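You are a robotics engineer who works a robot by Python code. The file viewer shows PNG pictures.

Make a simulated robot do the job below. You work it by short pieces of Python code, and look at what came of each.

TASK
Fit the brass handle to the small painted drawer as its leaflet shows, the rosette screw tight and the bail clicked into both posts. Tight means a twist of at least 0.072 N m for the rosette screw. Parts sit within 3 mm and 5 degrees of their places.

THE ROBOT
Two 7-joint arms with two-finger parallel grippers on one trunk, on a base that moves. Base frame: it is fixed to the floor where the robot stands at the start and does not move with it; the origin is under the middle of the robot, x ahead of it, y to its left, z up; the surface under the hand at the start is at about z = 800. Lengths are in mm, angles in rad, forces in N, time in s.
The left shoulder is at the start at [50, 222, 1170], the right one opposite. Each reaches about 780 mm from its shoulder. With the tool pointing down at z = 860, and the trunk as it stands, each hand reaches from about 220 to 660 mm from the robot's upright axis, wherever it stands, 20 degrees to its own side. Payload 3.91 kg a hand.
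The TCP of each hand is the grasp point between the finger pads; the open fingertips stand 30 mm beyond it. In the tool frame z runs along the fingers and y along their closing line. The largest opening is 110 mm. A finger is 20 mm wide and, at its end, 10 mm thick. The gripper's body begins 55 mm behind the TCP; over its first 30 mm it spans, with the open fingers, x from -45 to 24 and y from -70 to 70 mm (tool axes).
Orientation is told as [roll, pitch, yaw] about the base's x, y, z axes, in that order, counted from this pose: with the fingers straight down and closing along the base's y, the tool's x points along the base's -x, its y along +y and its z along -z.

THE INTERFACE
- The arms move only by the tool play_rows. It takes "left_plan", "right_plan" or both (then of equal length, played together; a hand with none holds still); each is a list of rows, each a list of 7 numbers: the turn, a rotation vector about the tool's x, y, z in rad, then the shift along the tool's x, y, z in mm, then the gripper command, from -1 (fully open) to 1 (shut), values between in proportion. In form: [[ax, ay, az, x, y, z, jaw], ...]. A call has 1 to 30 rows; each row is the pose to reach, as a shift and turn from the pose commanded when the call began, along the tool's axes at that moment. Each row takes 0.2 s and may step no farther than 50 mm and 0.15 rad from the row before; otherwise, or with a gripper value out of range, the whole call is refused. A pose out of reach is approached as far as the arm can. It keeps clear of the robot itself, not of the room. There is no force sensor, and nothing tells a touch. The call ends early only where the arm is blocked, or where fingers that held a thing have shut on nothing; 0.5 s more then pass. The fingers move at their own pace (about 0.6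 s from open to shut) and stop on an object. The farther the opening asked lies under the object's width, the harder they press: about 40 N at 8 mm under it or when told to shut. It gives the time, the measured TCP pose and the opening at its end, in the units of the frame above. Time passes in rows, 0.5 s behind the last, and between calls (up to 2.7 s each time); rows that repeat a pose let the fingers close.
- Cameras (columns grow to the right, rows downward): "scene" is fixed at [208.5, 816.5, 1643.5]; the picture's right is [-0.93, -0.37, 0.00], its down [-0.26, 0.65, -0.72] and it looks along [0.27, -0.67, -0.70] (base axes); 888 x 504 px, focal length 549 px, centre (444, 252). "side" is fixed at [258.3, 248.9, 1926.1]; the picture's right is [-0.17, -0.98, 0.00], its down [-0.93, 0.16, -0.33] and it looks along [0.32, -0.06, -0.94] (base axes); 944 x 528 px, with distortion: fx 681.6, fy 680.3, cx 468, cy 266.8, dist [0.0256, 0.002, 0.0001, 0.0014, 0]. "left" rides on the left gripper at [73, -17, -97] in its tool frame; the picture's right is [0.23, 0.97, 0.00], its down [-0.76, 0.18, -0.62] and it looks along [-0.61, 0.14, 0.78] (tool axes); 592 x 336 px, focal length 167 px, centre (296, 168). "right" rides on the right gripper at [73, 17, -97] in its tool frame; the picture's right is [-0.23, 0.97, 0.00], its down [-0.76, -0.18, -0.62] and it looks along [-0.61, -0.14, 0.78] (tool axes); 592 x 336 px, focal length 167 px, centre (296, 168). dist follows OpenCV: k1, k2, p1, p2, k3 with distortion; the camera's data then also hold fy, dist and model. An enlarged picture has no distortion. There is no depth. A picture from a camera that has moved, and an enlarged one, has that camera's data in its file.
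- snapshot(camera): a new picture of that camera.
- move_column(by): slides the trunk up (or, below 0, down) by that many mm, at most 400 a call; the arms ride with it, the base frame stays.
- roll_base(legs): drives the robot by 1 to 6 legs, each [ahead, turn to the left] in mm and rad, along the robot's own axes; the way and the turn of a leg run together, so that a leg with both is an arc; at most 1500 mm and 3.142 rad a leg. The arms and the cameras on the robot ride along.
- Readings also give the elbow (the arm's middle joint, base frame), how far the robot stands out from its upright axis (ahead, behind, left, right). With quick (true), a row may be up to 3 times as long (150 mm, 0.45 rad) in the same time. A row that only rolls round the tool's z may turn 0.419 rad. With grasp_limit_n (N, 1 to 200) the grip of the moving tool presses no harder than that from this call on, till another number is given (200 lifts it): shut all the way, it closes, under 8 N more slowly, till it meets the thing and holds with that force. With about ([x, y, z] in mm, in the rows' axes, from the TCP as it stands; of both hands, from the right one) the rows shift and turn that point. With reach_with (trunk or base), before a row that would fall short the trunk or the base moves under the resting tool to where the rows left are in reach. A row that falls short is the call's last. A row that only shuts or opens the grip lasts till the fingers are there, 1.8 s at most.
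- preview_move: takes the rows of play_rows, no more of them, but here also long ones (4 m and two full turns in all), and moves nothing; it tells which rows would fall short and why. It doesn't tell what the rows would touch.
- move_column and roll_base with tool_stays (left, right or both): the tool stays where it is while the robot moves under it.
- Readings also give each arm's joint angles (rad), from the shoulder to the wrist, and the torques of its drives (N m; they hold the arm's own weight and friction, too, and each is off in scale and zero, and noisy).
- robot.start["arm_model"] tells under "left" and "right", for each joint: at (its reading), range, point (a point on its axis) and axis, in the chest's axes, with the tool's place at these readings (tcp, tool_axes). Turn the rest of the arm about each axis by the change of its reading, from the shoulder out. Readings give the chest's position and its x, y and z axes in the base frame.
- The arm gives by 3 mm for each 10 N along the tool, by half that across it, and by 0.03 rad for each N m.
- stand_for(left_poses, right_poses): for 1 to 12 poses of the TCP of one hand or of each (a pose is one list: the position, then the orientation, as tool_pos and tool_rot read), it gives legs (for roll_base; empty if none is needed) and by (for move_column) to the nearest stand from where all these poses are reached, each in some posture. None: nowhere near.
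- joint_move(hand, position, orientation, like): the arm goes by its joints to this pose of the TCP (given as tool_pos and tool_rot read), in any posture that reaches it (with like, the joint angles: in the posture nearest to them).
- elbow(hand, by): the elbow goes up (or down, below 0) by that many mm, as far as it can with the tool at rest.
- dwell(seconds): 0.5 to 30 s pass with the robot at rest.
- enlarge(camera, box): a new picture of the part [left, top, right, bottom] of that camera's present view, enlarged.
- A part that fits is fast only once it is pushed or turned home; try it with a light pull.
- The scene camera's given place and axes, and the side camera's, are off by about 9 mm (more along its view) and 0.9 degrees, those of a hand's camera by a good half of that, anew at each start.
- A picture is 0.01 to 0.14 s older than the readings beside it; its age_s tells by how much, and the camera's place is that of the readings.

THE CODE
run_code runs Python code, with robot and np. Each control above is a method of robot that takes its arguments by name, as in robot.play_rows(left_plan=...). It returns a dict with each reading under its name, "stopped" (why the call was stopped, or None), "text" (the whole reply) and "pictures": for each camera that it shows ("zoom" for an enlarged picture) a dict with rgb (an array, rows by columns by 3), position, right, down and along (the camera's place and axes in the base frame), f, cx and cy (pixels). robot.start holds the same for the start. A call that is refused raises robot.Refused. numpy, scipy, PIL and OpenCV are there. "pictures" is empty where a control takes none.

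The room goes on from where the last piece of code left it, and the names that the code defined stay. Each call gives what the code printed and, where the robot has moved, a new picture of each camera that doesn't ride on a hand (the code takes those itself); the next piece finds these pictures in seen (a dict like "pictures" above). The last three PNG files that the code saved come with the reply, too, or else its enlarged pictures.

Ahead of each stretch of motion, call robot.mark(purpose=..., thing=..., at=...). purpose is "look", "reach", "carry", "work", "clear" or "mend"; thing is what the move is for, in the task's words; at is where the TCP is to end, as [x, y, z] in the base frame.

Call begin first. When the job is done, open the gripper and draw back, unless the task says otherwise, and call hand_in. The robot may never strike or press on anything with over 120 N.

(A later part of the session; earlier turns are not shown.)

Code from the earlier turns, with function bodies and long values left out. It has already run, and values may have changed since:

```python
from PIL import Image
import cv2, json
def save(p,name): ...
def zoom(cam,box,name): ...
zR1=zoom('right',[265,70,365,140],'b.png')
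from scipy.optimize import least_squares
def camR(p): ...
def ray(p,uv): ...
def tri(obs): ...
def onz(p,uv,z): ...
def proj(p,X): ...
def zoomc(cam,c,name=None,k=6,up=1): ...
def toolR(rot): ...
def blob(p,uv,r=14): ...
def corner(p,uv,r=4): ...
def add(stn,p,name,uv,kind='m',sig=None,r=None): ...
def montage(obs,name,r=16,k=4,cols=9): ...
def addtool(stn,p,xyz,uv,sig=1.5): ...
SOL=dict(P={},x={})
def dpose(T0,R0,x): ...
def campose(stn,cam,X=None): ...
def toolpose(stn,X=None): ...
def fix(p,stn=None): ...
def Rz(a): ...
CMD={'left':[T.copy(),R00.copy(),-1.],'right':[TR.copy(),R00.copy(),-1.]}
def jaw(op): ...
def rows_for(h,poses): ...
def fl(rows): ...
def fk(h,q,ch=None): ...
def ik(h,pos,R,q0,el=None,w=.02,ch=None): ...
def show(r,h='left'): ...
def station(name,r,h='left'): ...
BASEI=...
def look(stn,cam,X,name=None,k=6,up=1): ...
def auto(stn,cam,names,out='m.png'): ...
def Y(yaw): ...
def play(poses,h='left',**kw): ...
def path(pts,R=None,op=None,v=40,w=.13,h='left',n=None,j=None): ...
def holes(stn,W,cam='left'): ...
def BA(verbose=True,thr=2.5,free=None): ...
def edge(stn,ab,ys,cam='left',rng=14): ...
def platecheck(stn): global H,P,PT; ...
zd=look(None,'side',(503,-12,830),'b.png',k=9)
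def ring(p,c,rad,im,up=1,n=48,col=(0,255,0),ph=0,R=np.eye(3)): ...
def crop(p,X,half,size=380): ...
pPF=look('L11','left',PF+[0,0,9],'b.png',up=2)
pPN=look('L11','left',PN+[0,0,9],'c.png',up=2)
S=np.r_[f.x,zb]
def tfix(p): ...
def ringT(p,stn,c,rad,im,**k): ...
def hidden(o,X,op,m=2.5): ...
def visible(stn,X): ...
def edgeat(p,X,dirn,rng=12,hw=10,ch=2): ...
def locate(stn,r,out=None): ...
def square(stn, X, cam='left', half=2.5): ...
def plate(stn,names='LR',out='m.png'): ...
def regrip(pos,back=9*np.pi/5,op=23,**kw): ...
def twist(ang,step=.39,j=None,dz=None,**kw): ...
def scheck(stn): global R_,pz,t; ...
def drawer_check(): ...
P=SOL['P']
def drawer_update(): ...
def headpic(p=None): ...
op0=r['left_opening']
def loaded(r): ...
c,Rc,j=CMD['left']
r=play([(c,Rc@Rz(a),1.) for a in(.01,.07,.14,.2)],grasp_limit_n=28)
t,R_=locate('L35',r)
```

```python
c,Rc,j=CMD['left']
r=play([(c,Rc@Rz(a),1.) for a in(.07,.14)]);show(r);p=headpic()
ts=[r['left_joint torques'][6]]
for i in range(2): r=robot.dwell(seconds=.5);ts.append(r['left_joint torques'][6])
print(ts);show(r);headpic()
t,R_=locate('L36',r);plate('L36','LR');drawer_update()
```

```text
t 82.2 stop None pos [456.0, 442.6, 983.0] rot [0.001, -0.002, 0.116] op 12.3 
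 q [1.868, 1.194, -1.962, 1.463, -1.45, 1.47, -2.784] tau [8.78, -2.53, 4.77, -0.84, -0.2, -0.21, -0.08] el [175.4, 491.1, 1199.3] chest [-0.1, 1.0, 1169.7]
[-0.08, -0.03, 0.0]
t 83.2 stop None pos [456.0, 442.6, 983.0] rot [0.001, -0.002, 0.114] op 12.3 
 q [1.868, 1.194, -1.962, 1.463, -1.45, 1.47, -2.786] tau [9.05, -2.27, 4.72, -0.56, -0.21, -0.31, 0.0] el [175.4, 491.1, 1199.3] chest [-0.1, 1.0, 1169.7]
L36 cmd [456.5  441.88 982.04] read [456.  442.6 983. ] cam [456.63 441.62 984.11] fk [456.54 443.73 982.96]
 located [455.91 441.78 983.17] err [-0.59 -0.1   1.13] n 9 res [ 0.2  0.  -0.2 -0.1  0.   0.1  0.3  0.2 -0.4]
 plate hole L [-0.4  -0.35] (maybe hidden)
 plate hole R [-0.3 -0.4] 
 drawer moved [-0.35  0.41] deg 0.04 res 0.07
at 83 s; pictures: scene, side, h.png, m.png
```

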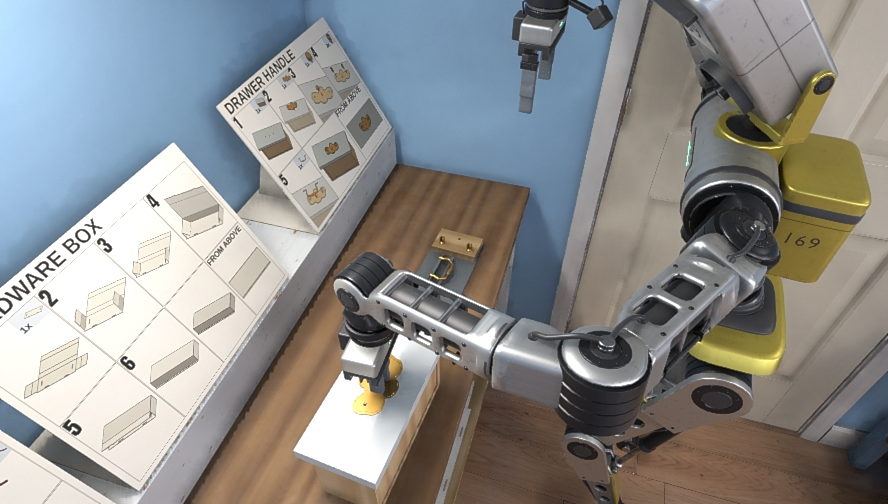

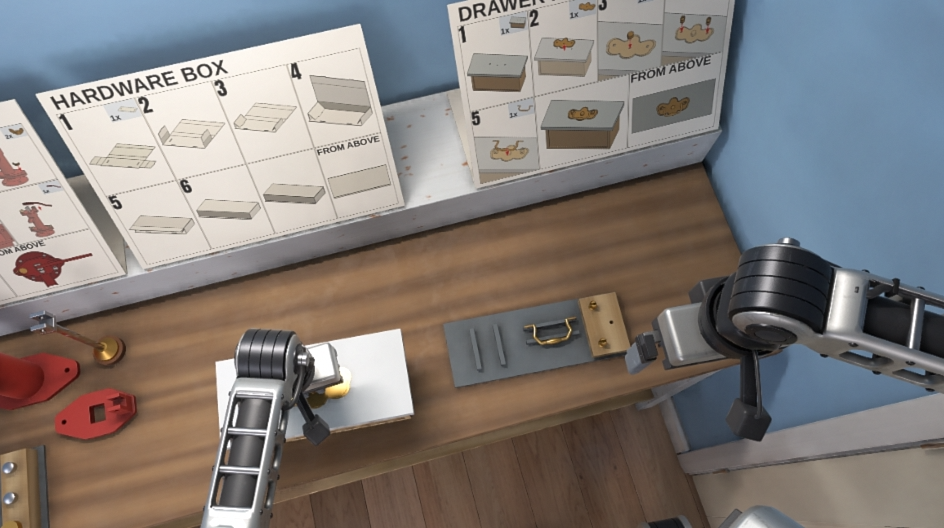

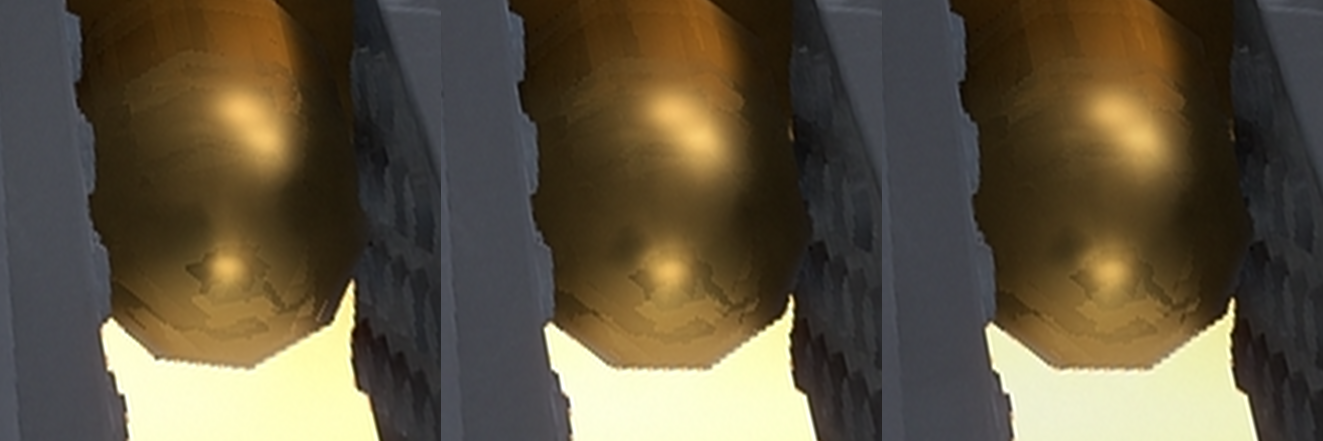

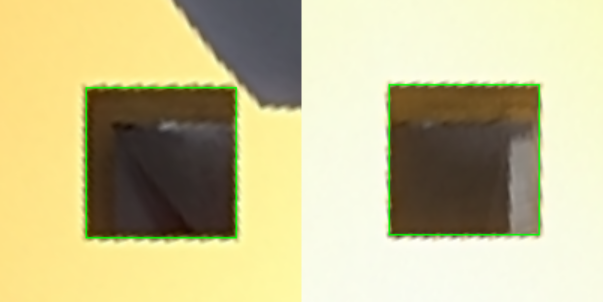

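```python
r=regrip((*P['dC'][:2],982.0),back=np.radians(16.5+72),op=22);show(r);headpic()
t,R_=locate('L37',r);print('hole in tool',R_.T@(P['qC']*[0,0,1]+P['dC']*[1,1,0]-t))
c,Rc,j=CMD['left']
r=play([(c,Rc@Rz(a),1.) for a in(.04,.1)]);show(r);headpic()
drawer_update()
```

```text
t 86.0 stop None pos [457.2, 443.0, 981.5] rot [0.005, -0.003, 1.654] op 12.4 
 q [1.881, 1.187, -1.981, 1.461, -1.443, 1.468, -1.244] tau [9.67, -3.53, 5.66, 0.26, 0.24, -0.3, -0.06] el [175.9, 491.0, 1200.8] chest [-0.8, 0.4, 1169.0]
L37 cmd [456.5  441.87 982.  ] read [457.2 443.  981.5] cam [457.25 442.27 983.78] fk [456.14 442.09 982.39]
 located [456.7  442.36 982.19] err [0.2  0.49 0.19] n 9 res [-0.1 -0.2  0.2 -0.   0.3  0.1  0.4 -2.3  0.7]
hole in tool [ 0.52  0.1  32.01]
t 86.7 stop None pos [457.1, 442.5, 981.5] rot [-0.001, 0.001, 1.562] op 12.4 
 q [1.876, 1.192, -1.974, 1.464, -1.445, 1.466, -1.337] tau [9.54, -3.34, 5.83, 0.13, 0.35, -0.18, -0.05] el [174.8, 492.6, 1202.3] chest [-0.9, 0.4, 1169.0]
 drawer moved [-0.32  0.41] deg 0.03 res 0.07
at 87 s; pictures: scene, side, h.png
```

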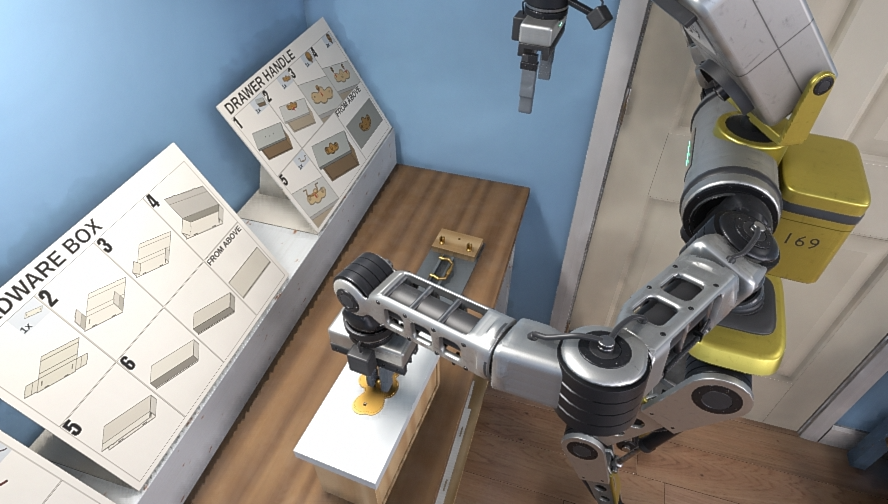

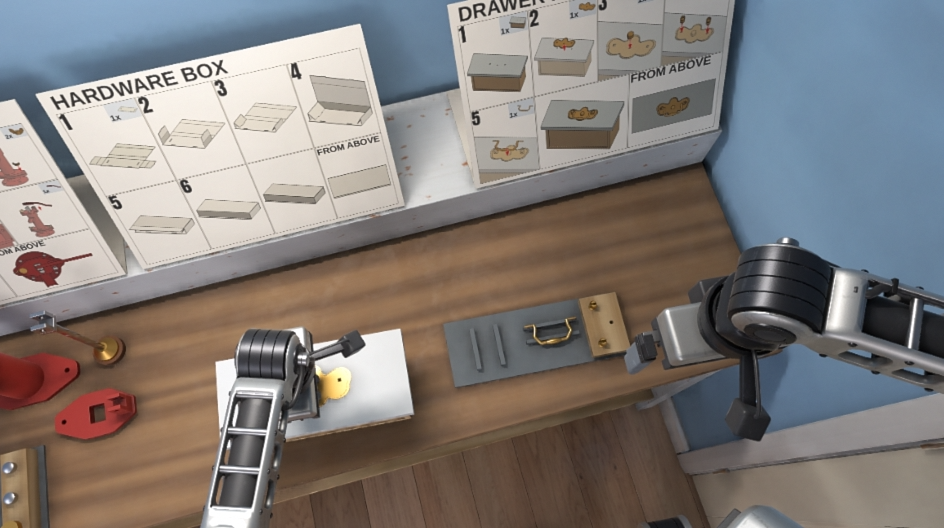

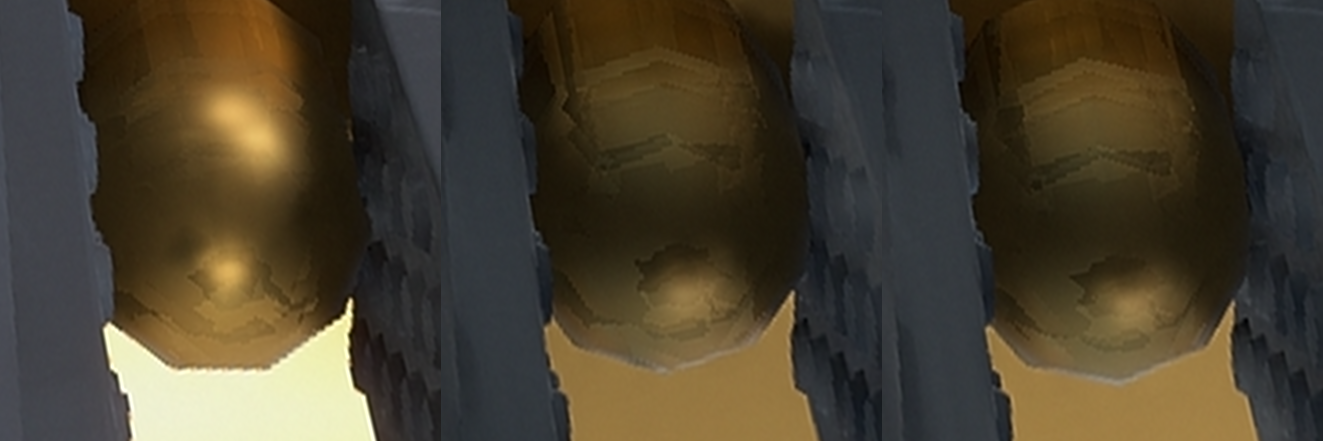

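```python
c,Rc,j=CMD['left'];c=c+[0,0,-1.3]
t0,_=locate('L38',r)
r=play([(c,Rc@Rz(a),1.) for a in(0.,.04,.08,.11,.13,.14)]);show(r);headpic();t1,_=locate('L39',r)
r=play([(c,Rc@Rz(a),1.) for a in(.155,.17,.18)]);show(r)
r=play([(c,Rc@Rz(a),1.) for a in(.195,.21,.22)]);show(r);headpic();t2,_=locate('L40',r)
drawer_update()
```

```text
L38 cmd [456.5  441.87 982.  ] read [457.1 442.5 981.5] cam [455.77 441.58 983.88] fk [455.67 442.36 982.  ]
 located [456.52 442.2  982.29] err [0.02 0.33 0.29] n 9 res [-0.1 -0.   0.   0.1  0.1 -0.1  0.1  0.1 -0. ]
t 88.2 stop None pos [457.0, 441.8, 982.6] rot [-0.003, 0.002, 1.421] op 12.7 
 q [1.868, 1.196, -1.962, 1.466, -1.449, 1.466, -1.477] tau [9.06, -1.21, 4.42, -0.39, -0.24, 0.22, -0.09] el [171.7, 490.2, 1199.1] chest [-0.7, -0.1, 1168.9]
L39 cmd [456.5  441.87 980.7 ] read [457.  441.8 982.6] cam [456.45 440.3  982.8 ] fk [455.93 442.02 981.92]
 located [456.38 441.54 982.22] err [-0.13 -0.34  1.52] n 8 res [-0.3  0.1  0.2  0.2  0.1 -0.1  0.  -0.1]
t 88.9 stop None pos [457.0, 441.7, 982.5] rot [-0.001, -0.004, 1.382] op 12.7 
 q [1.868, 1.194, -1.96, 1.47, -1.456, 1.468, -1.508] tau [8.26, -1.68, 4.57, -0.01, -0.08, 0.01, -0.12] el [171.7, 490.2, 1199.1] chest [-0.8, 0.1, 1169.0]
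t 89.7 stop None pos [457.1, 441.7, 982.4] rot [0.003, -0.004, 1.335] op 12.5 
 q [1.897, 1.183, -2.009, 1.463, -1.438, 1.456, -1.559] tau [7.82, -2.48, 4.38, -0.38, 0.0, -0.13, -0.12] el [175.2, 490.9, 1202.6] chest [-0.4, -0.2, 1169.8]
L40 cmd [456.5  441.87 980.7 ] read [457.1 441.7 982.4] cam [456.93 441.6  983.17] fk [456.61 441.35 981.52]
 located [456.58 441.5  982.1 ] err [ 0.08 -0.37  1.4 ] n 8 res [-0.3 -0.   0.2  0.4 -0.3  0.   0.2  0.2]
 drawer moved [-0.31  0.41] deg 0.04 res 0.04
at 90 s; pictures: scene, side, h.png
```

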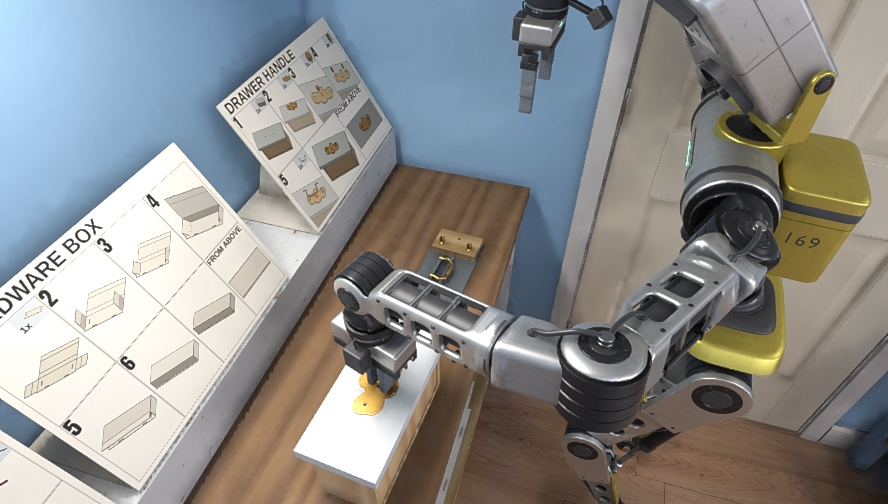

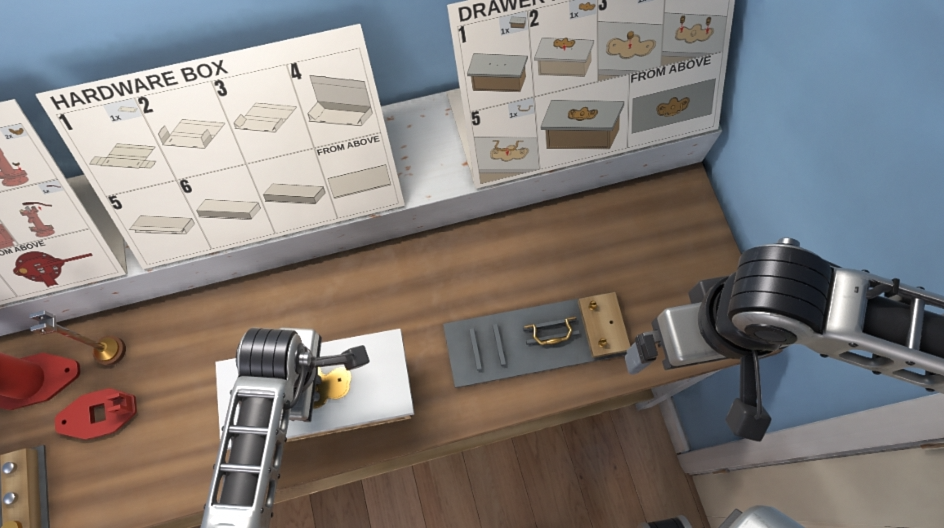

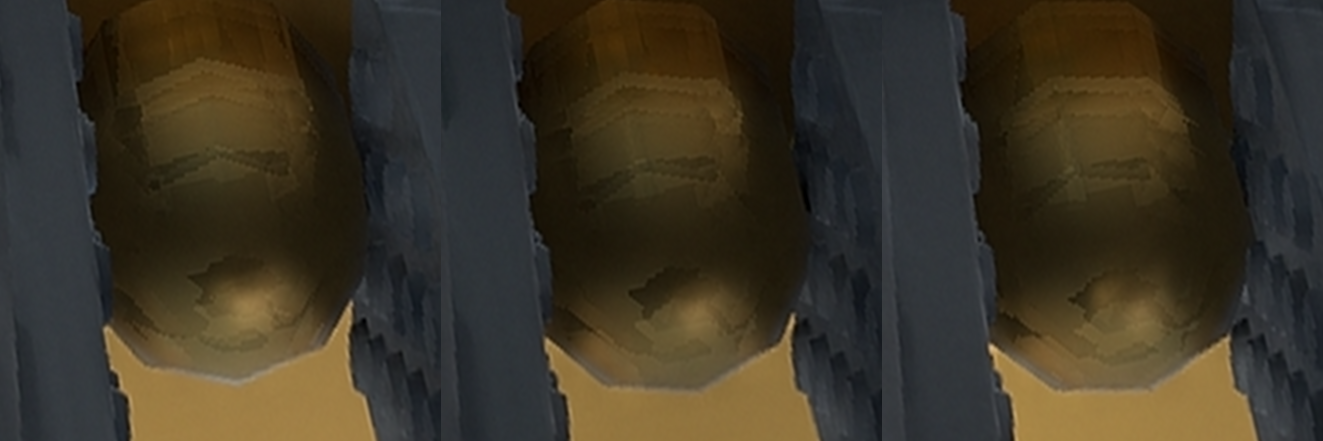

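```python
X,e=tri([(fix(pPF),np.array((603.5,385.5))/2),(fix(zd),(405,87)),(fix(zR1,'R0'),(255.5,280.5))]);print('far top',X,e)
HP=X[2]-P['w1'][2];PF=X-[0,0,HP]
a=[onz(fix(pPF),np.array(uv)/2,X[2]) for uv in[(584,305),(677,418),(531,353),(622,466)]];print(a,np.arctan2(*(a[0]-a[1])[[1,0]]),np.arctan2(*(a[2]-a[3])[[1,0]]))
PN=onz(fix(zd),(493,423),X[2])-[0,0,HP];print(PF,PN,HP)
c,Rc,j=CMD['left']
robot.mark(purpose='clear',thing='the rosette screw',at=[456.5,440,1005])
up=[(c+[0,0,1.3],Rc,jaw(30)),(c+[0,0,4],Rc,jaw(30)),(c+[0,0,18],Rc,jaw(30))]
keep=CMD['left'];CMD['left']=list(up[-1])
ps=path([(460,400,1030),(468,300,1035),(472,170,1005),(472,30,935),(PN[0],PN[1]+3,897),(PN[0],PN[1]-.5,877)],R=Y(np.pi+.009),op=30,v=45,w=.145)
CMD['left']=keep;print(len(ps),robot.preview_move(left_plan=fl(rows_for('left',up+ps+[((PF[0],PF[1],853),Y(np.pi),0)])))['text'])
r=play(up[:1])
robot.mark(purpose='reach',thing='the first post',at=[float(PN[0]),float(PN[1]),854])
r=play(up[1:]+ps);show(r)
station('L41',r)
za=look('L41','left',PN+[0,0,5],'a.png',k=1.7,up=2)
pz=look('L41','left',PN+[0,0,9],'b.png',up=2)
```

```text
far top [535.41  -6.43 838.63] [0.17 0.22 0.1 ]
[array([537.21,  -2.32, 838.63]), array([537.4 , -10.32, 838.63]), array([533.4 ,  -2.32, 838.63]), array([533.38, -10.36, 838.63])] 1.5949701393693483 1.5679083297780947
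[535.41  -6.43 820.9 ] [471.59  -7.21 820.9 ] 17.729119227989145
16 every row is in reach
t 94.5 stop None pos [471.1, -7.5, 877.9] rot [-0.001, -0.003, -3.135] op 30.6 
 q [1.637, 0.077, -2.033, 1.297, -1.367, 1.155, 1.166] tau [14.22, 1.12, 4.38, -0.7, -0.15, -0.08, 0.02] el [345.9, 225.9, 1180.9] chest [0.0, 0.1, 1169.4]
L41 cmd [471.59  -7.71 877.  ] read [471.1  -7.5 877.9] cam [469.7   -7.96 879.01] fk [470.82  -7.64 876.91]
at 94 s; pictures: scene, side, a.png, b.png
```

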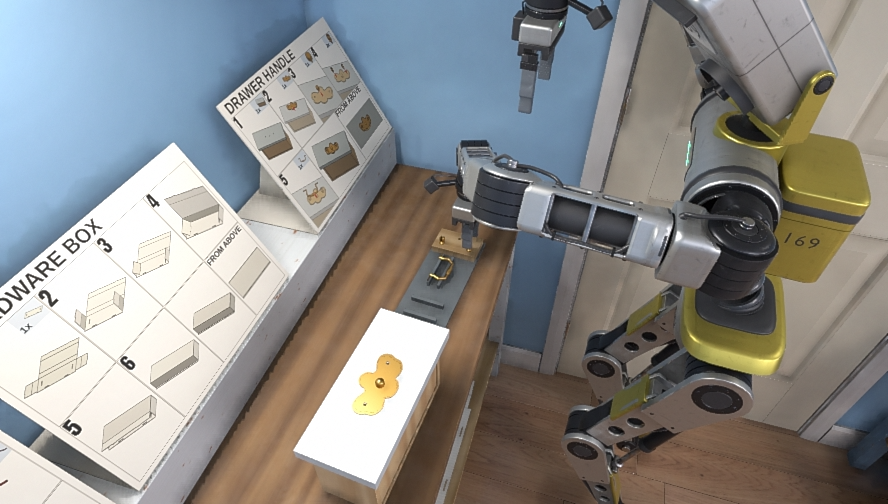

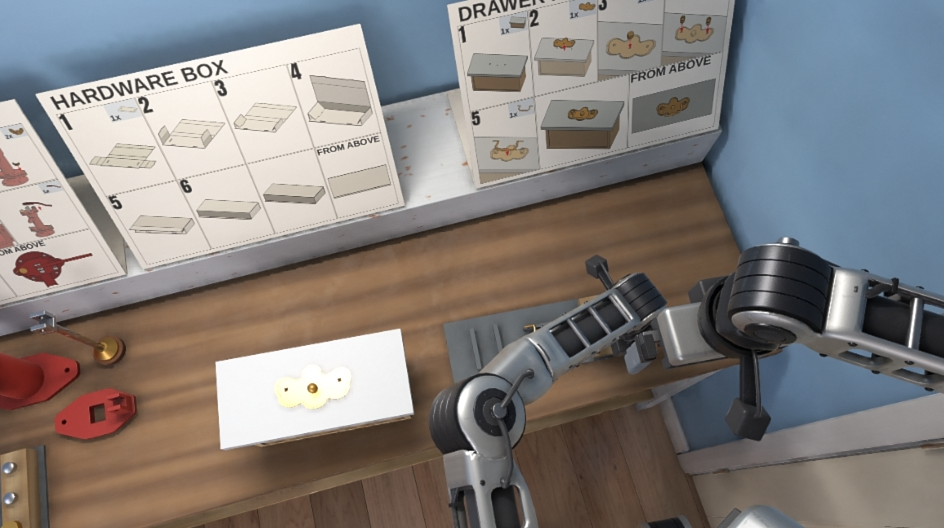

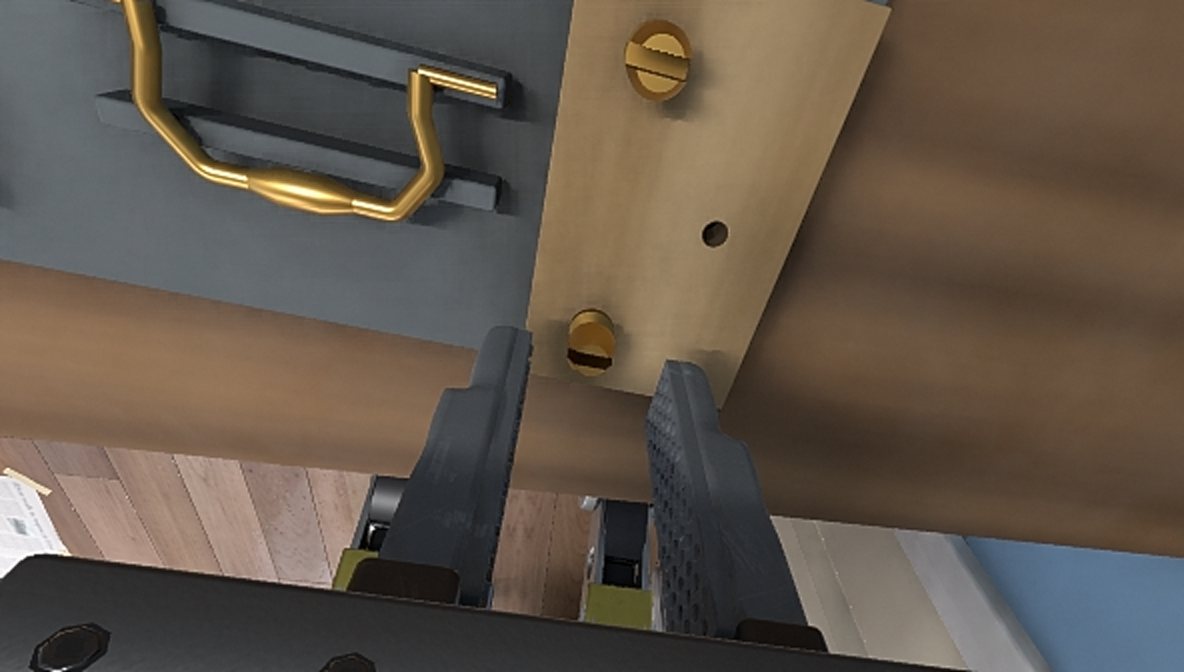

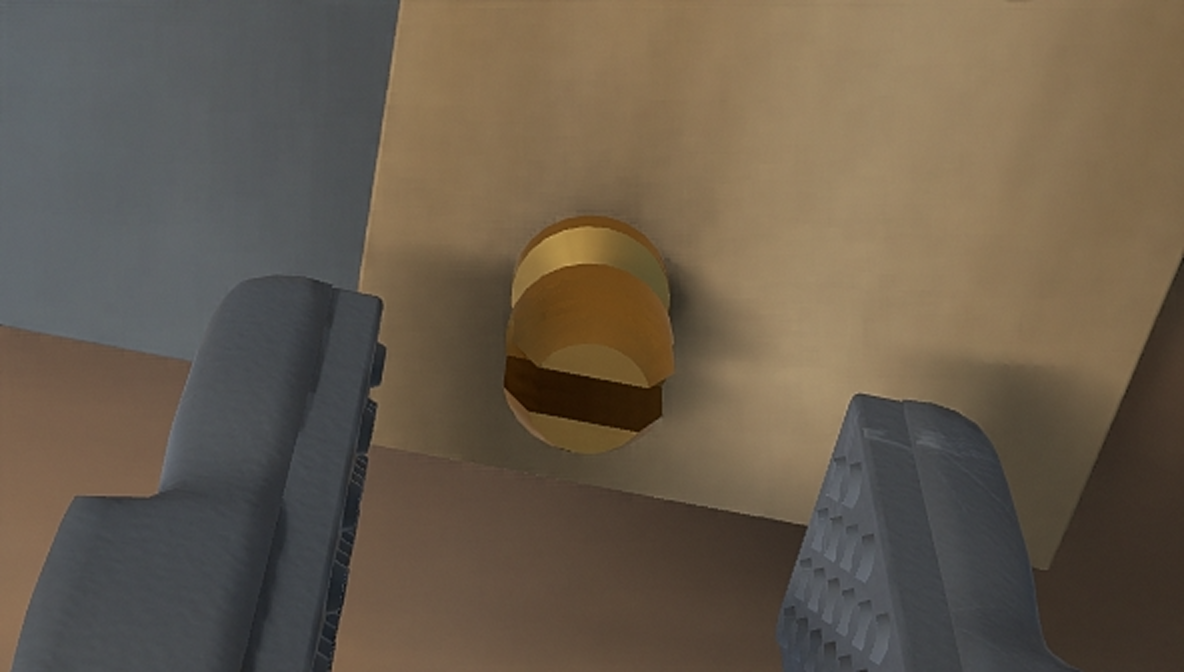

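```python
P['hS']=S.copy()
def locate_pts(stn,names,out='m.png'):
    ob=[]
    for n in names:
        X=P[n]
        if not visible(stn,X) and n!='w3': print(' hidden',n);continue
        p=look(stn,'left',X);q=fix(p);uv=proj(q,X);ppm=p['f']/((X-q['position'])@q['along'])
        if n[0]=='h': uv=blob(p,uv,int(7*ppm));uv=blob(p,uv,int(5*ppm))
        else: uv=corner(p,uv,14);uv=corner(p,uv,5)
        ob.append(dict(p=p,uv=uv,n=n))
    def res(x):
        X=dict(SOL['x']);X[stn]=x;t,R_=campose(stn,'left',X);o_=[]
        for o in ob:
            p=o['p'];c=R_.T@(P[o['n']]-t);o_+=list((np.array([p['cx'],p['cy']])+p['f']*c[:2]/c[2]-o['uv'])/.8)
        return np.r_[o_,x/np.r_[[1.]*3,[1.5]*3]]
    s=least_squares(res,np.zeros(6),loss='soft_l1',f_scale=1.5);SOL['x'][stn]=s.x;t,R_=toolpose(stn)
    print(' located',t,'err',t-CMD['left'][0],'res',np.round(s.fun[:2*len(ob)],1))
    if out: montage(ob,out,r=32,k=3,cols=len(ob))
    return t,R_
t,R_=locate_pts('L41',['w3','w4','hS'])
zt=P['w1'][2]+HP
a=np.array([onz(fix(pz),np.array(uv)/2,zt) for uv in[(537,364),(648,388),(527,410),(638,432)]]);print(a,a.mean(0),np.arctan2(*(a[0]-a[1])[[1,0]]),np.arctan2(*(a[2]-a[3])[[1,0]]))
print(tri([(fix(pz),np.array((587.5,398.5))/2),(fix(zd),(493,423))]))
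pF2=look('L41','left',PF+[0,0,HP])
ims=[]
for p,X in((pz,PN),(pF2,PF),(pPN,PN)):
    o=crop(p,X+[0,0,9],13,400);im=o['rgb'].copy();ring(o,X,6.25,im);ring(o,X+[0,0,HP],4.45,im);ims.append(im)
Image.fromarray(np.hstack(ims)).save('a.png')
bail41=look('L41','left',(503,62,820),'b.png',k=3.2,up=2)
```

```text
located [470.86  -7.76 877.4 ] err [-0.73 -0.05  0.4 ] res [ 9.6 -0.4 -0.  -0.1 -1.9  0.5]
[[473.27  -3.   838.63]
 [473.18 -11.18 838.63]
 [469.44  -3.04 838.63]
 [469.48 -11.31 838.63]] [471.34  -7.13 838.63] 1.5608094524607838 1.5763808392563774
(array([471.53,  -7.11, 838.95]), array([0.03, 0.03]))
at 94 s; pictures: m.png, a.png, b.png
```

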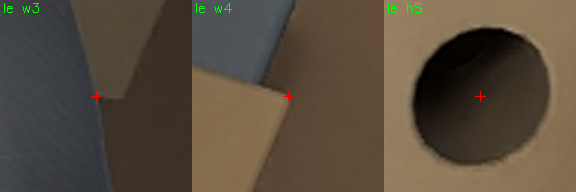

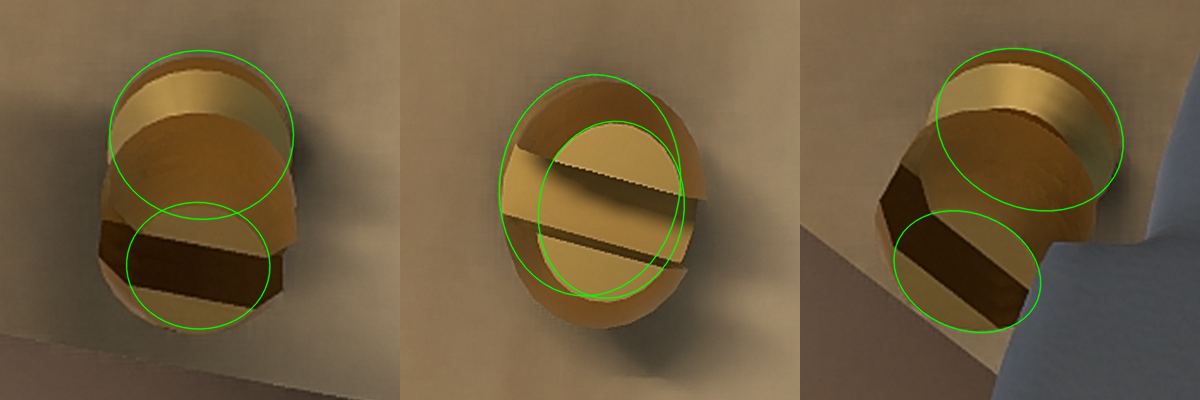

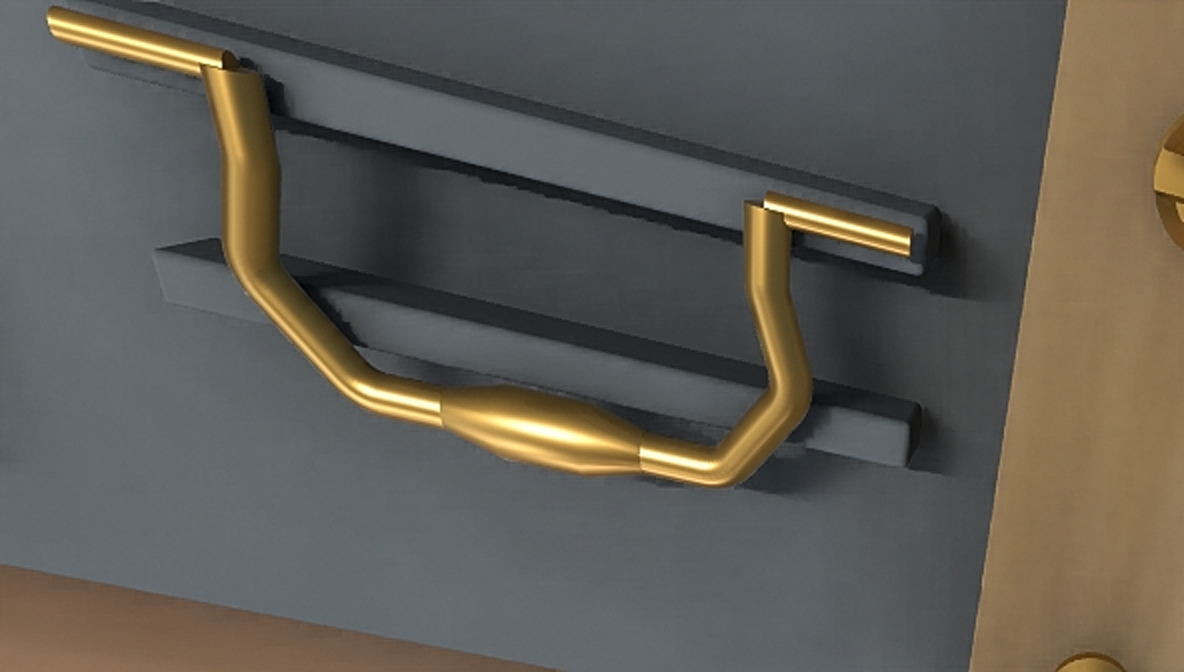

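```python
PN=np.array([471.35,-7.15,P['w1'][2]])
ps=path([(471.75,-7.1,853.3)],R=Y(np.pi+.004),op=21,v=9)
r=play(ps+[(ps[-1][0],ps[-1][1],1.)],grasp_limit_n=30);show(r)
station('L42',r);t,R_=locate_pts('L42',['w4','hS'],out=None);print('post base in tool',R_.T@(PN-t))
def held(name='a.png',z=26):
    p=zoomc('left',proj(tfix(dict(BASEI['left'],cam='left')),[0,0,z]),name,k=6,up=2);return p
p42=held()
```

```text
t 96.1 stop None pos [471.4, -6.6, 854.0] rot [-0.001, -0.005, -3.136] op 11.8 
 q [1.588, 0.063, -2.053, 1.258, -1.389, 1.124, 1.155] tau [13.62, 0.35, 4.44, -0.82, -0.05, 0.0, 0.02] el [347.2, 224.8, 1163.8] chest [0.0, 0.1, 1169.4]
L42 cmd [471.75  -7.1  853.3 ] read [471.4  -6.6 854. ] cam [471.94  -7.49 853.78] fk [471.84  -6.58 853.17]
 located [471.96  -6.62 854.2 ] err [0.21 0.48 0.9 ] res [ 0.2  0.  -0.2 -0. ]
post base in tool [-0.46  0.57 33.3 ]
at 96 s; pictures: scene, side, a.png
```

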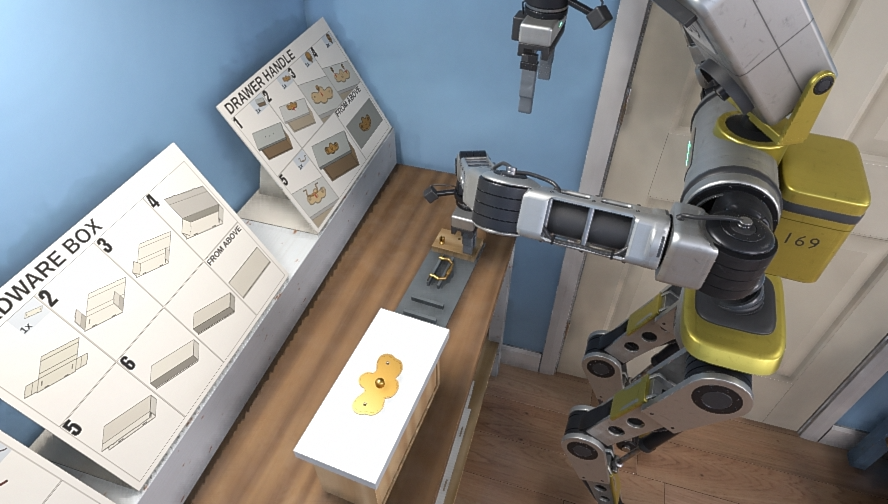

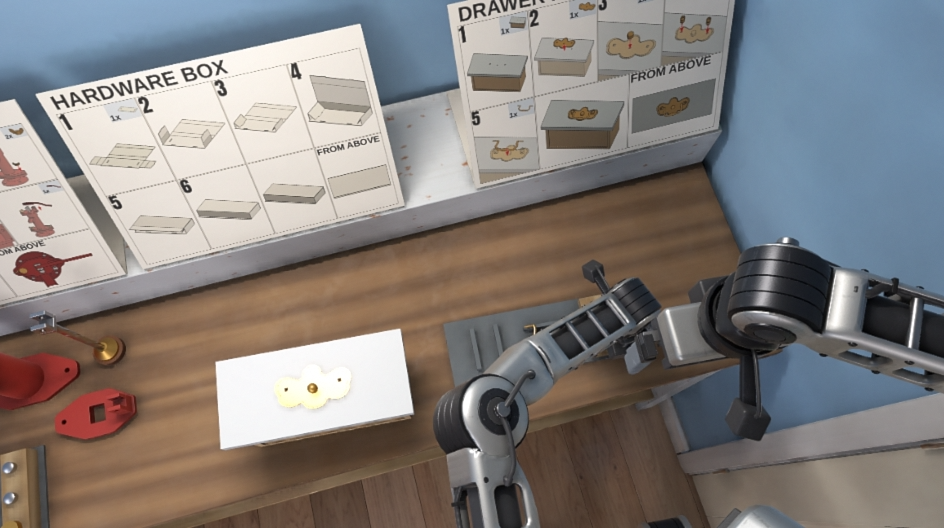

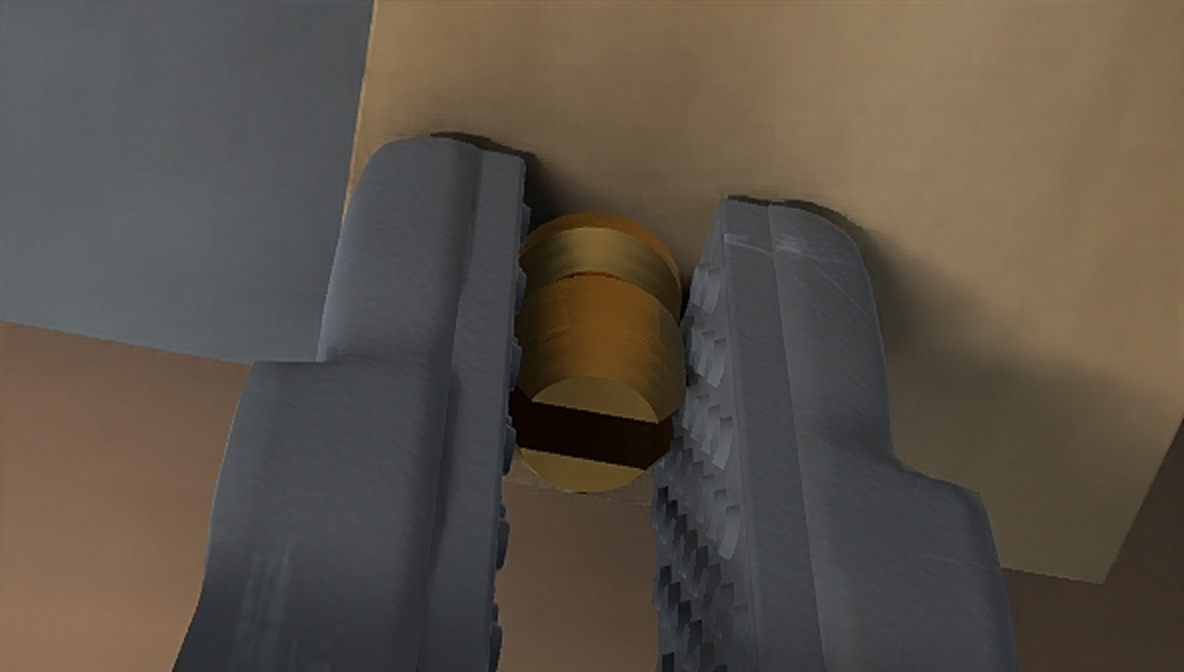

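```python
def carry(pts,R=None,lift=(3,9,18,32),v=45):
    c,Rc,j=CMD['left'];up=[(c+[0,0,h],Rc,j) for h in lift];keep=CMD['left'];CMD['left']=list(up[-1])
    ps=up+path(pts,R=R,v=v,w=.145);CMD['left']=keep
    pv=robot.preview_move(left_plan=fl(rows_for('left',ps)))['text'];print(len(ps),pv)
    assert 'every row' in pv
    return play(ps)
dyaw=np.arctan2(*(P['dL']-P['dR'])[[1,0]])-np.pi/2;print(dyaw)
h=P['dL']
robot.mark(purpose='carry',thing='the first post',at=[float(h[0]),float(h[1]),983.5])
r=carry([(472,20,950),(470,180,1030),(465,370,1045),(h[0]+.5,h[1]-9,1028),(h[0]+.5,h[1],1006)],R=Y(np.pi+dyaw));show(r)
t,R_=locate('L43',r);plate('L43','L',out=None)
p43=held(z=36)
zs=look(None,'scene',t+R_@[0,0,42],'b.png',k=10)
```

```text
0.003959627917809794
21 every row is in reach
t 100.7 stop None pos [461.5, 480.6, 1005.6] rot [-0.001, -0.005, -3.136] op 11.7 
 q [1.99, 1.169, -2.08, 1.319, -1.386, 1.499, 0.108] tau [10.41, -3.06, 5.08, -0.62, -0.13, -0.09, 0.05] el [174.3, 490.9, 1213.5] chest [0.0, 0.2, 1169.4]
L43 cmd [ 462.9   479.74 1006.  ] read [ 461.5  480.6 1005.6] cam [ 462.49  479.67 1006.09] fk [ 462.43  479.93 1006.58]
 located [ 462.03  479.33 1006.02] err [-0.87 -0.41  0.02] n 13 res [ 0.1  0.   0.1 -0.  -0.2 -0.2 -0.1  0.1  0.2 -0.   0.   0.1  0.1]
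 plate hole L [ 0.05 -0.45] (maybe hidden)
at 101 s; pictures: scene, side, a.png, b.png
```

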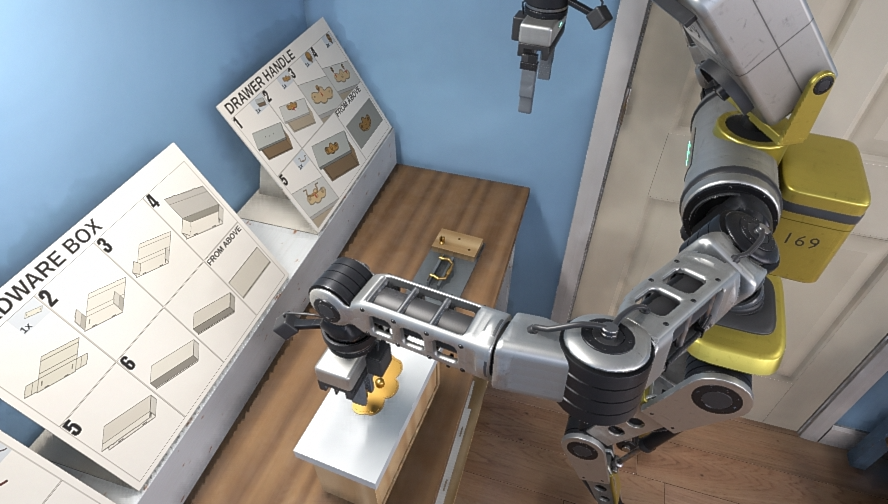

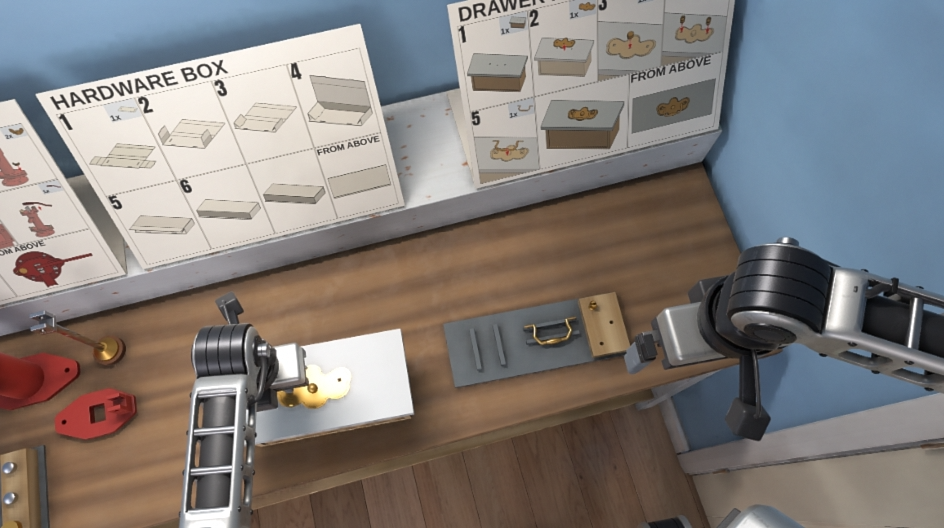

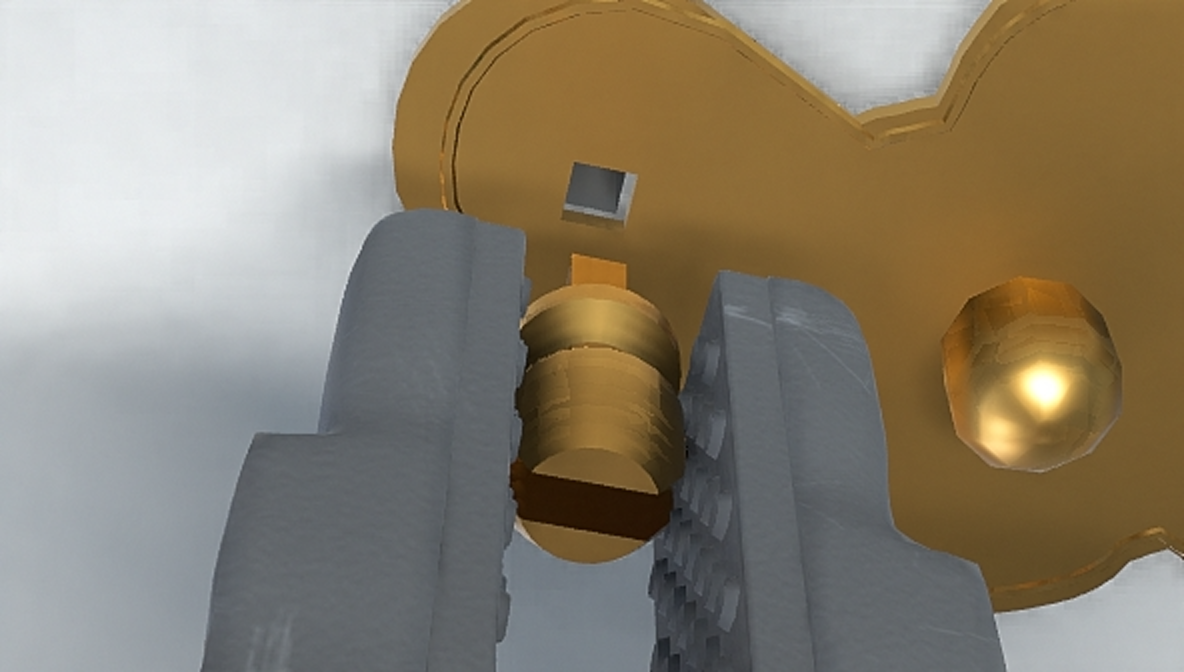

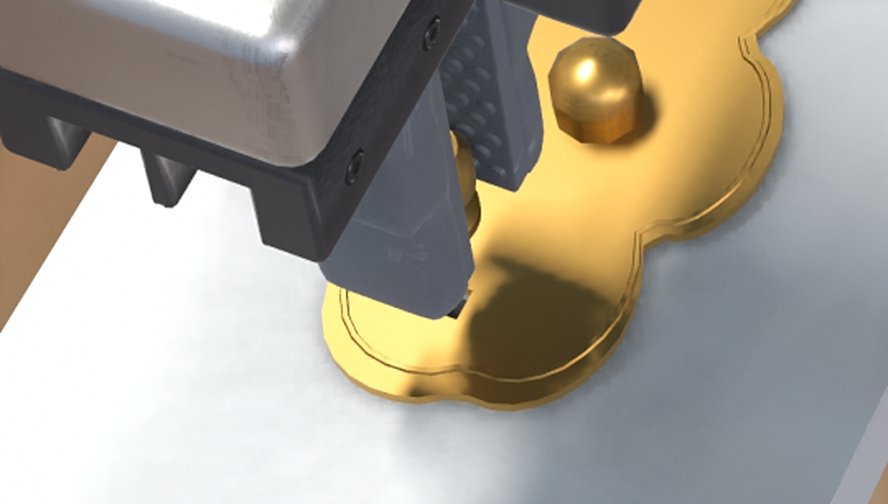

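```python
def postfit(p,top,tip,zb,name='a.png'):
    q=tfix(p);a=np.array([onz(q,np.array(uv)/2,zb-HP) for uv in top]);c=a.mean(0)
    ang=np.mean([np.arctan2(-(a[1]-a[0])[0],(a[1]-a[0])[1]),np.arctan2(-(a[3]-a[2])[0],(a[3]-a[2])[1])]);print('top centre',c,'turn',ang)
    for L in(11,12,13,14):
        b=np.array([onz(q,np.array(uv)/2,zb+L) for uv in tip]);w=np.linalg.norm(b[1]-b[0]);print(L,'tip centre',b.mean(0)-[w/2,0,0],'w',round(w,2))
    return c
def ringQ(o,c,rad,im,col=(0,255,0)):
    q=tfix(o);pts=np.array([proj(q,np.array(c)+[rad*np.cos(a),rad*np.sin(a),0]) for a in np.arange(48)*2*np.pi/48]);cv2.polylines(im,[np.round((pts*3-.5)*16).astype(np.int32)],True,col,1,cv2.LINE_AA,4)
c=postfit(p43,[(531,471),(658,495),(519,518),(647,541)],[(573,253),(627,264)],33.2)
postfit(p42,[(531,400),(658,423),(519,447),(647,470)],[(573,182),(627,193)],33.2)
im=cv2.resize(p43['rgb'],None,fx=3,fy=3,interpolation=cv2.INTER_CUBIC);ringQ(p43,c,4.5,im);ringQ(p43,c+[0,0,HP],6.2,im);Image.fromarray(im[200:900,600:1200]).save('a.png')
print('hole in tool',R_.T@(P['dL']-t))
```

```text
top centre [-0.82  0.1  15.47] turn 0.003595482242653171
11 tip centre [-0.55  0.13 44.2 ] w 4.1
12 tip centre [-1.09  0.23 45.2 ] w 4.13
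13 tip centre [-1.63  0.34 46.2 ] w 4.16
14 tip centre [-2.17  0.44 47.2 ] w 4.2
top centre [-0.87  0.11 15.47] turn -0.0009049086235710559
11 tip centre [-0.62  0.14 44.2 ] w 4.1
12 tip centre [-1.16  0.25 45.2 ] w 4.14
13 tip centre [-1.69  0.35 46.2 ] w 4.17
14 tip centre [-2.23  0.46 47.2 ] w 4.2
hole in tool [ 0.63 -0.37 57.96]
at 101 s; pictures: a.png
```

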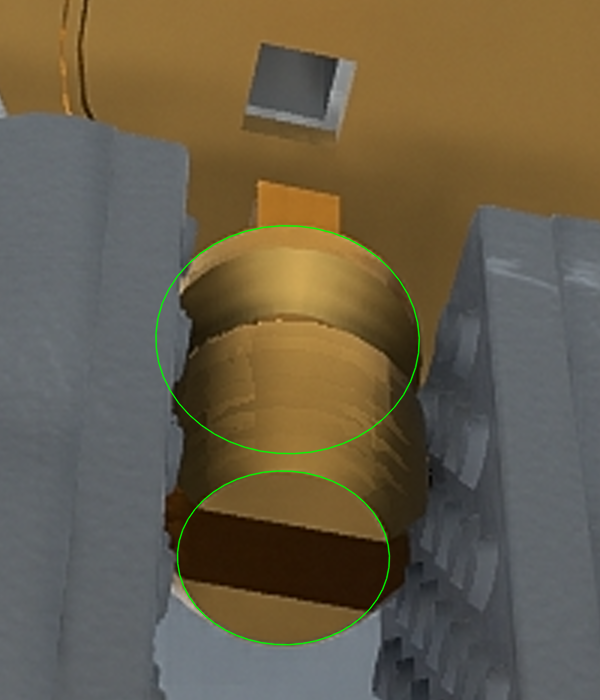

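```python
TIP=np.array([-.6,.1,44.3]);ZB=32.8
tg=P['dL']+[-.05,-.15,2.12+1.5]-R_@TIP;print(tg)
ps=path([tg+[.3,.15,0]],v=5);r=play(ps+ps[-1:]);show(r)
t,R_=locate('L44',r);print('tip-hole',t+R_@TIP-P['dL'])
p=held(z=36)
```

```text
[463.15 479.67 995.98]
t 101.6 stop None pos [464.3, 479.8, 995.8] rot [-0.001, -0.005, -3.136] op 11.7 
 q [1.963, 1.166, -2.082, 1.312, -1.386, 1.473, 0.105] tau [9.99, -3.45, 5.02, -0.96, -0.01, -0.06, -0.01] el [176.7, 489.0, 1213.2] chest [0.1, 0.1, 1169.4]
L44 cmd [463.45 479.82 995.98] read [464.3 479.8 995.8] cam [464.03 479.91 996.07] fk [463.56 480.72 995.52]
 located [463.62 479.96 995.79] err [ 0.17  0.14 -0.19] n 13 res [ 0.   0.1  0.   0.1 -0.1  0.  -0.1  0.1 -0.  -0.  -0.   0.1  0.1]
tip-hole [0.4  0.13 3.43]
at 102 s; pictures: scene, side, a.png
```

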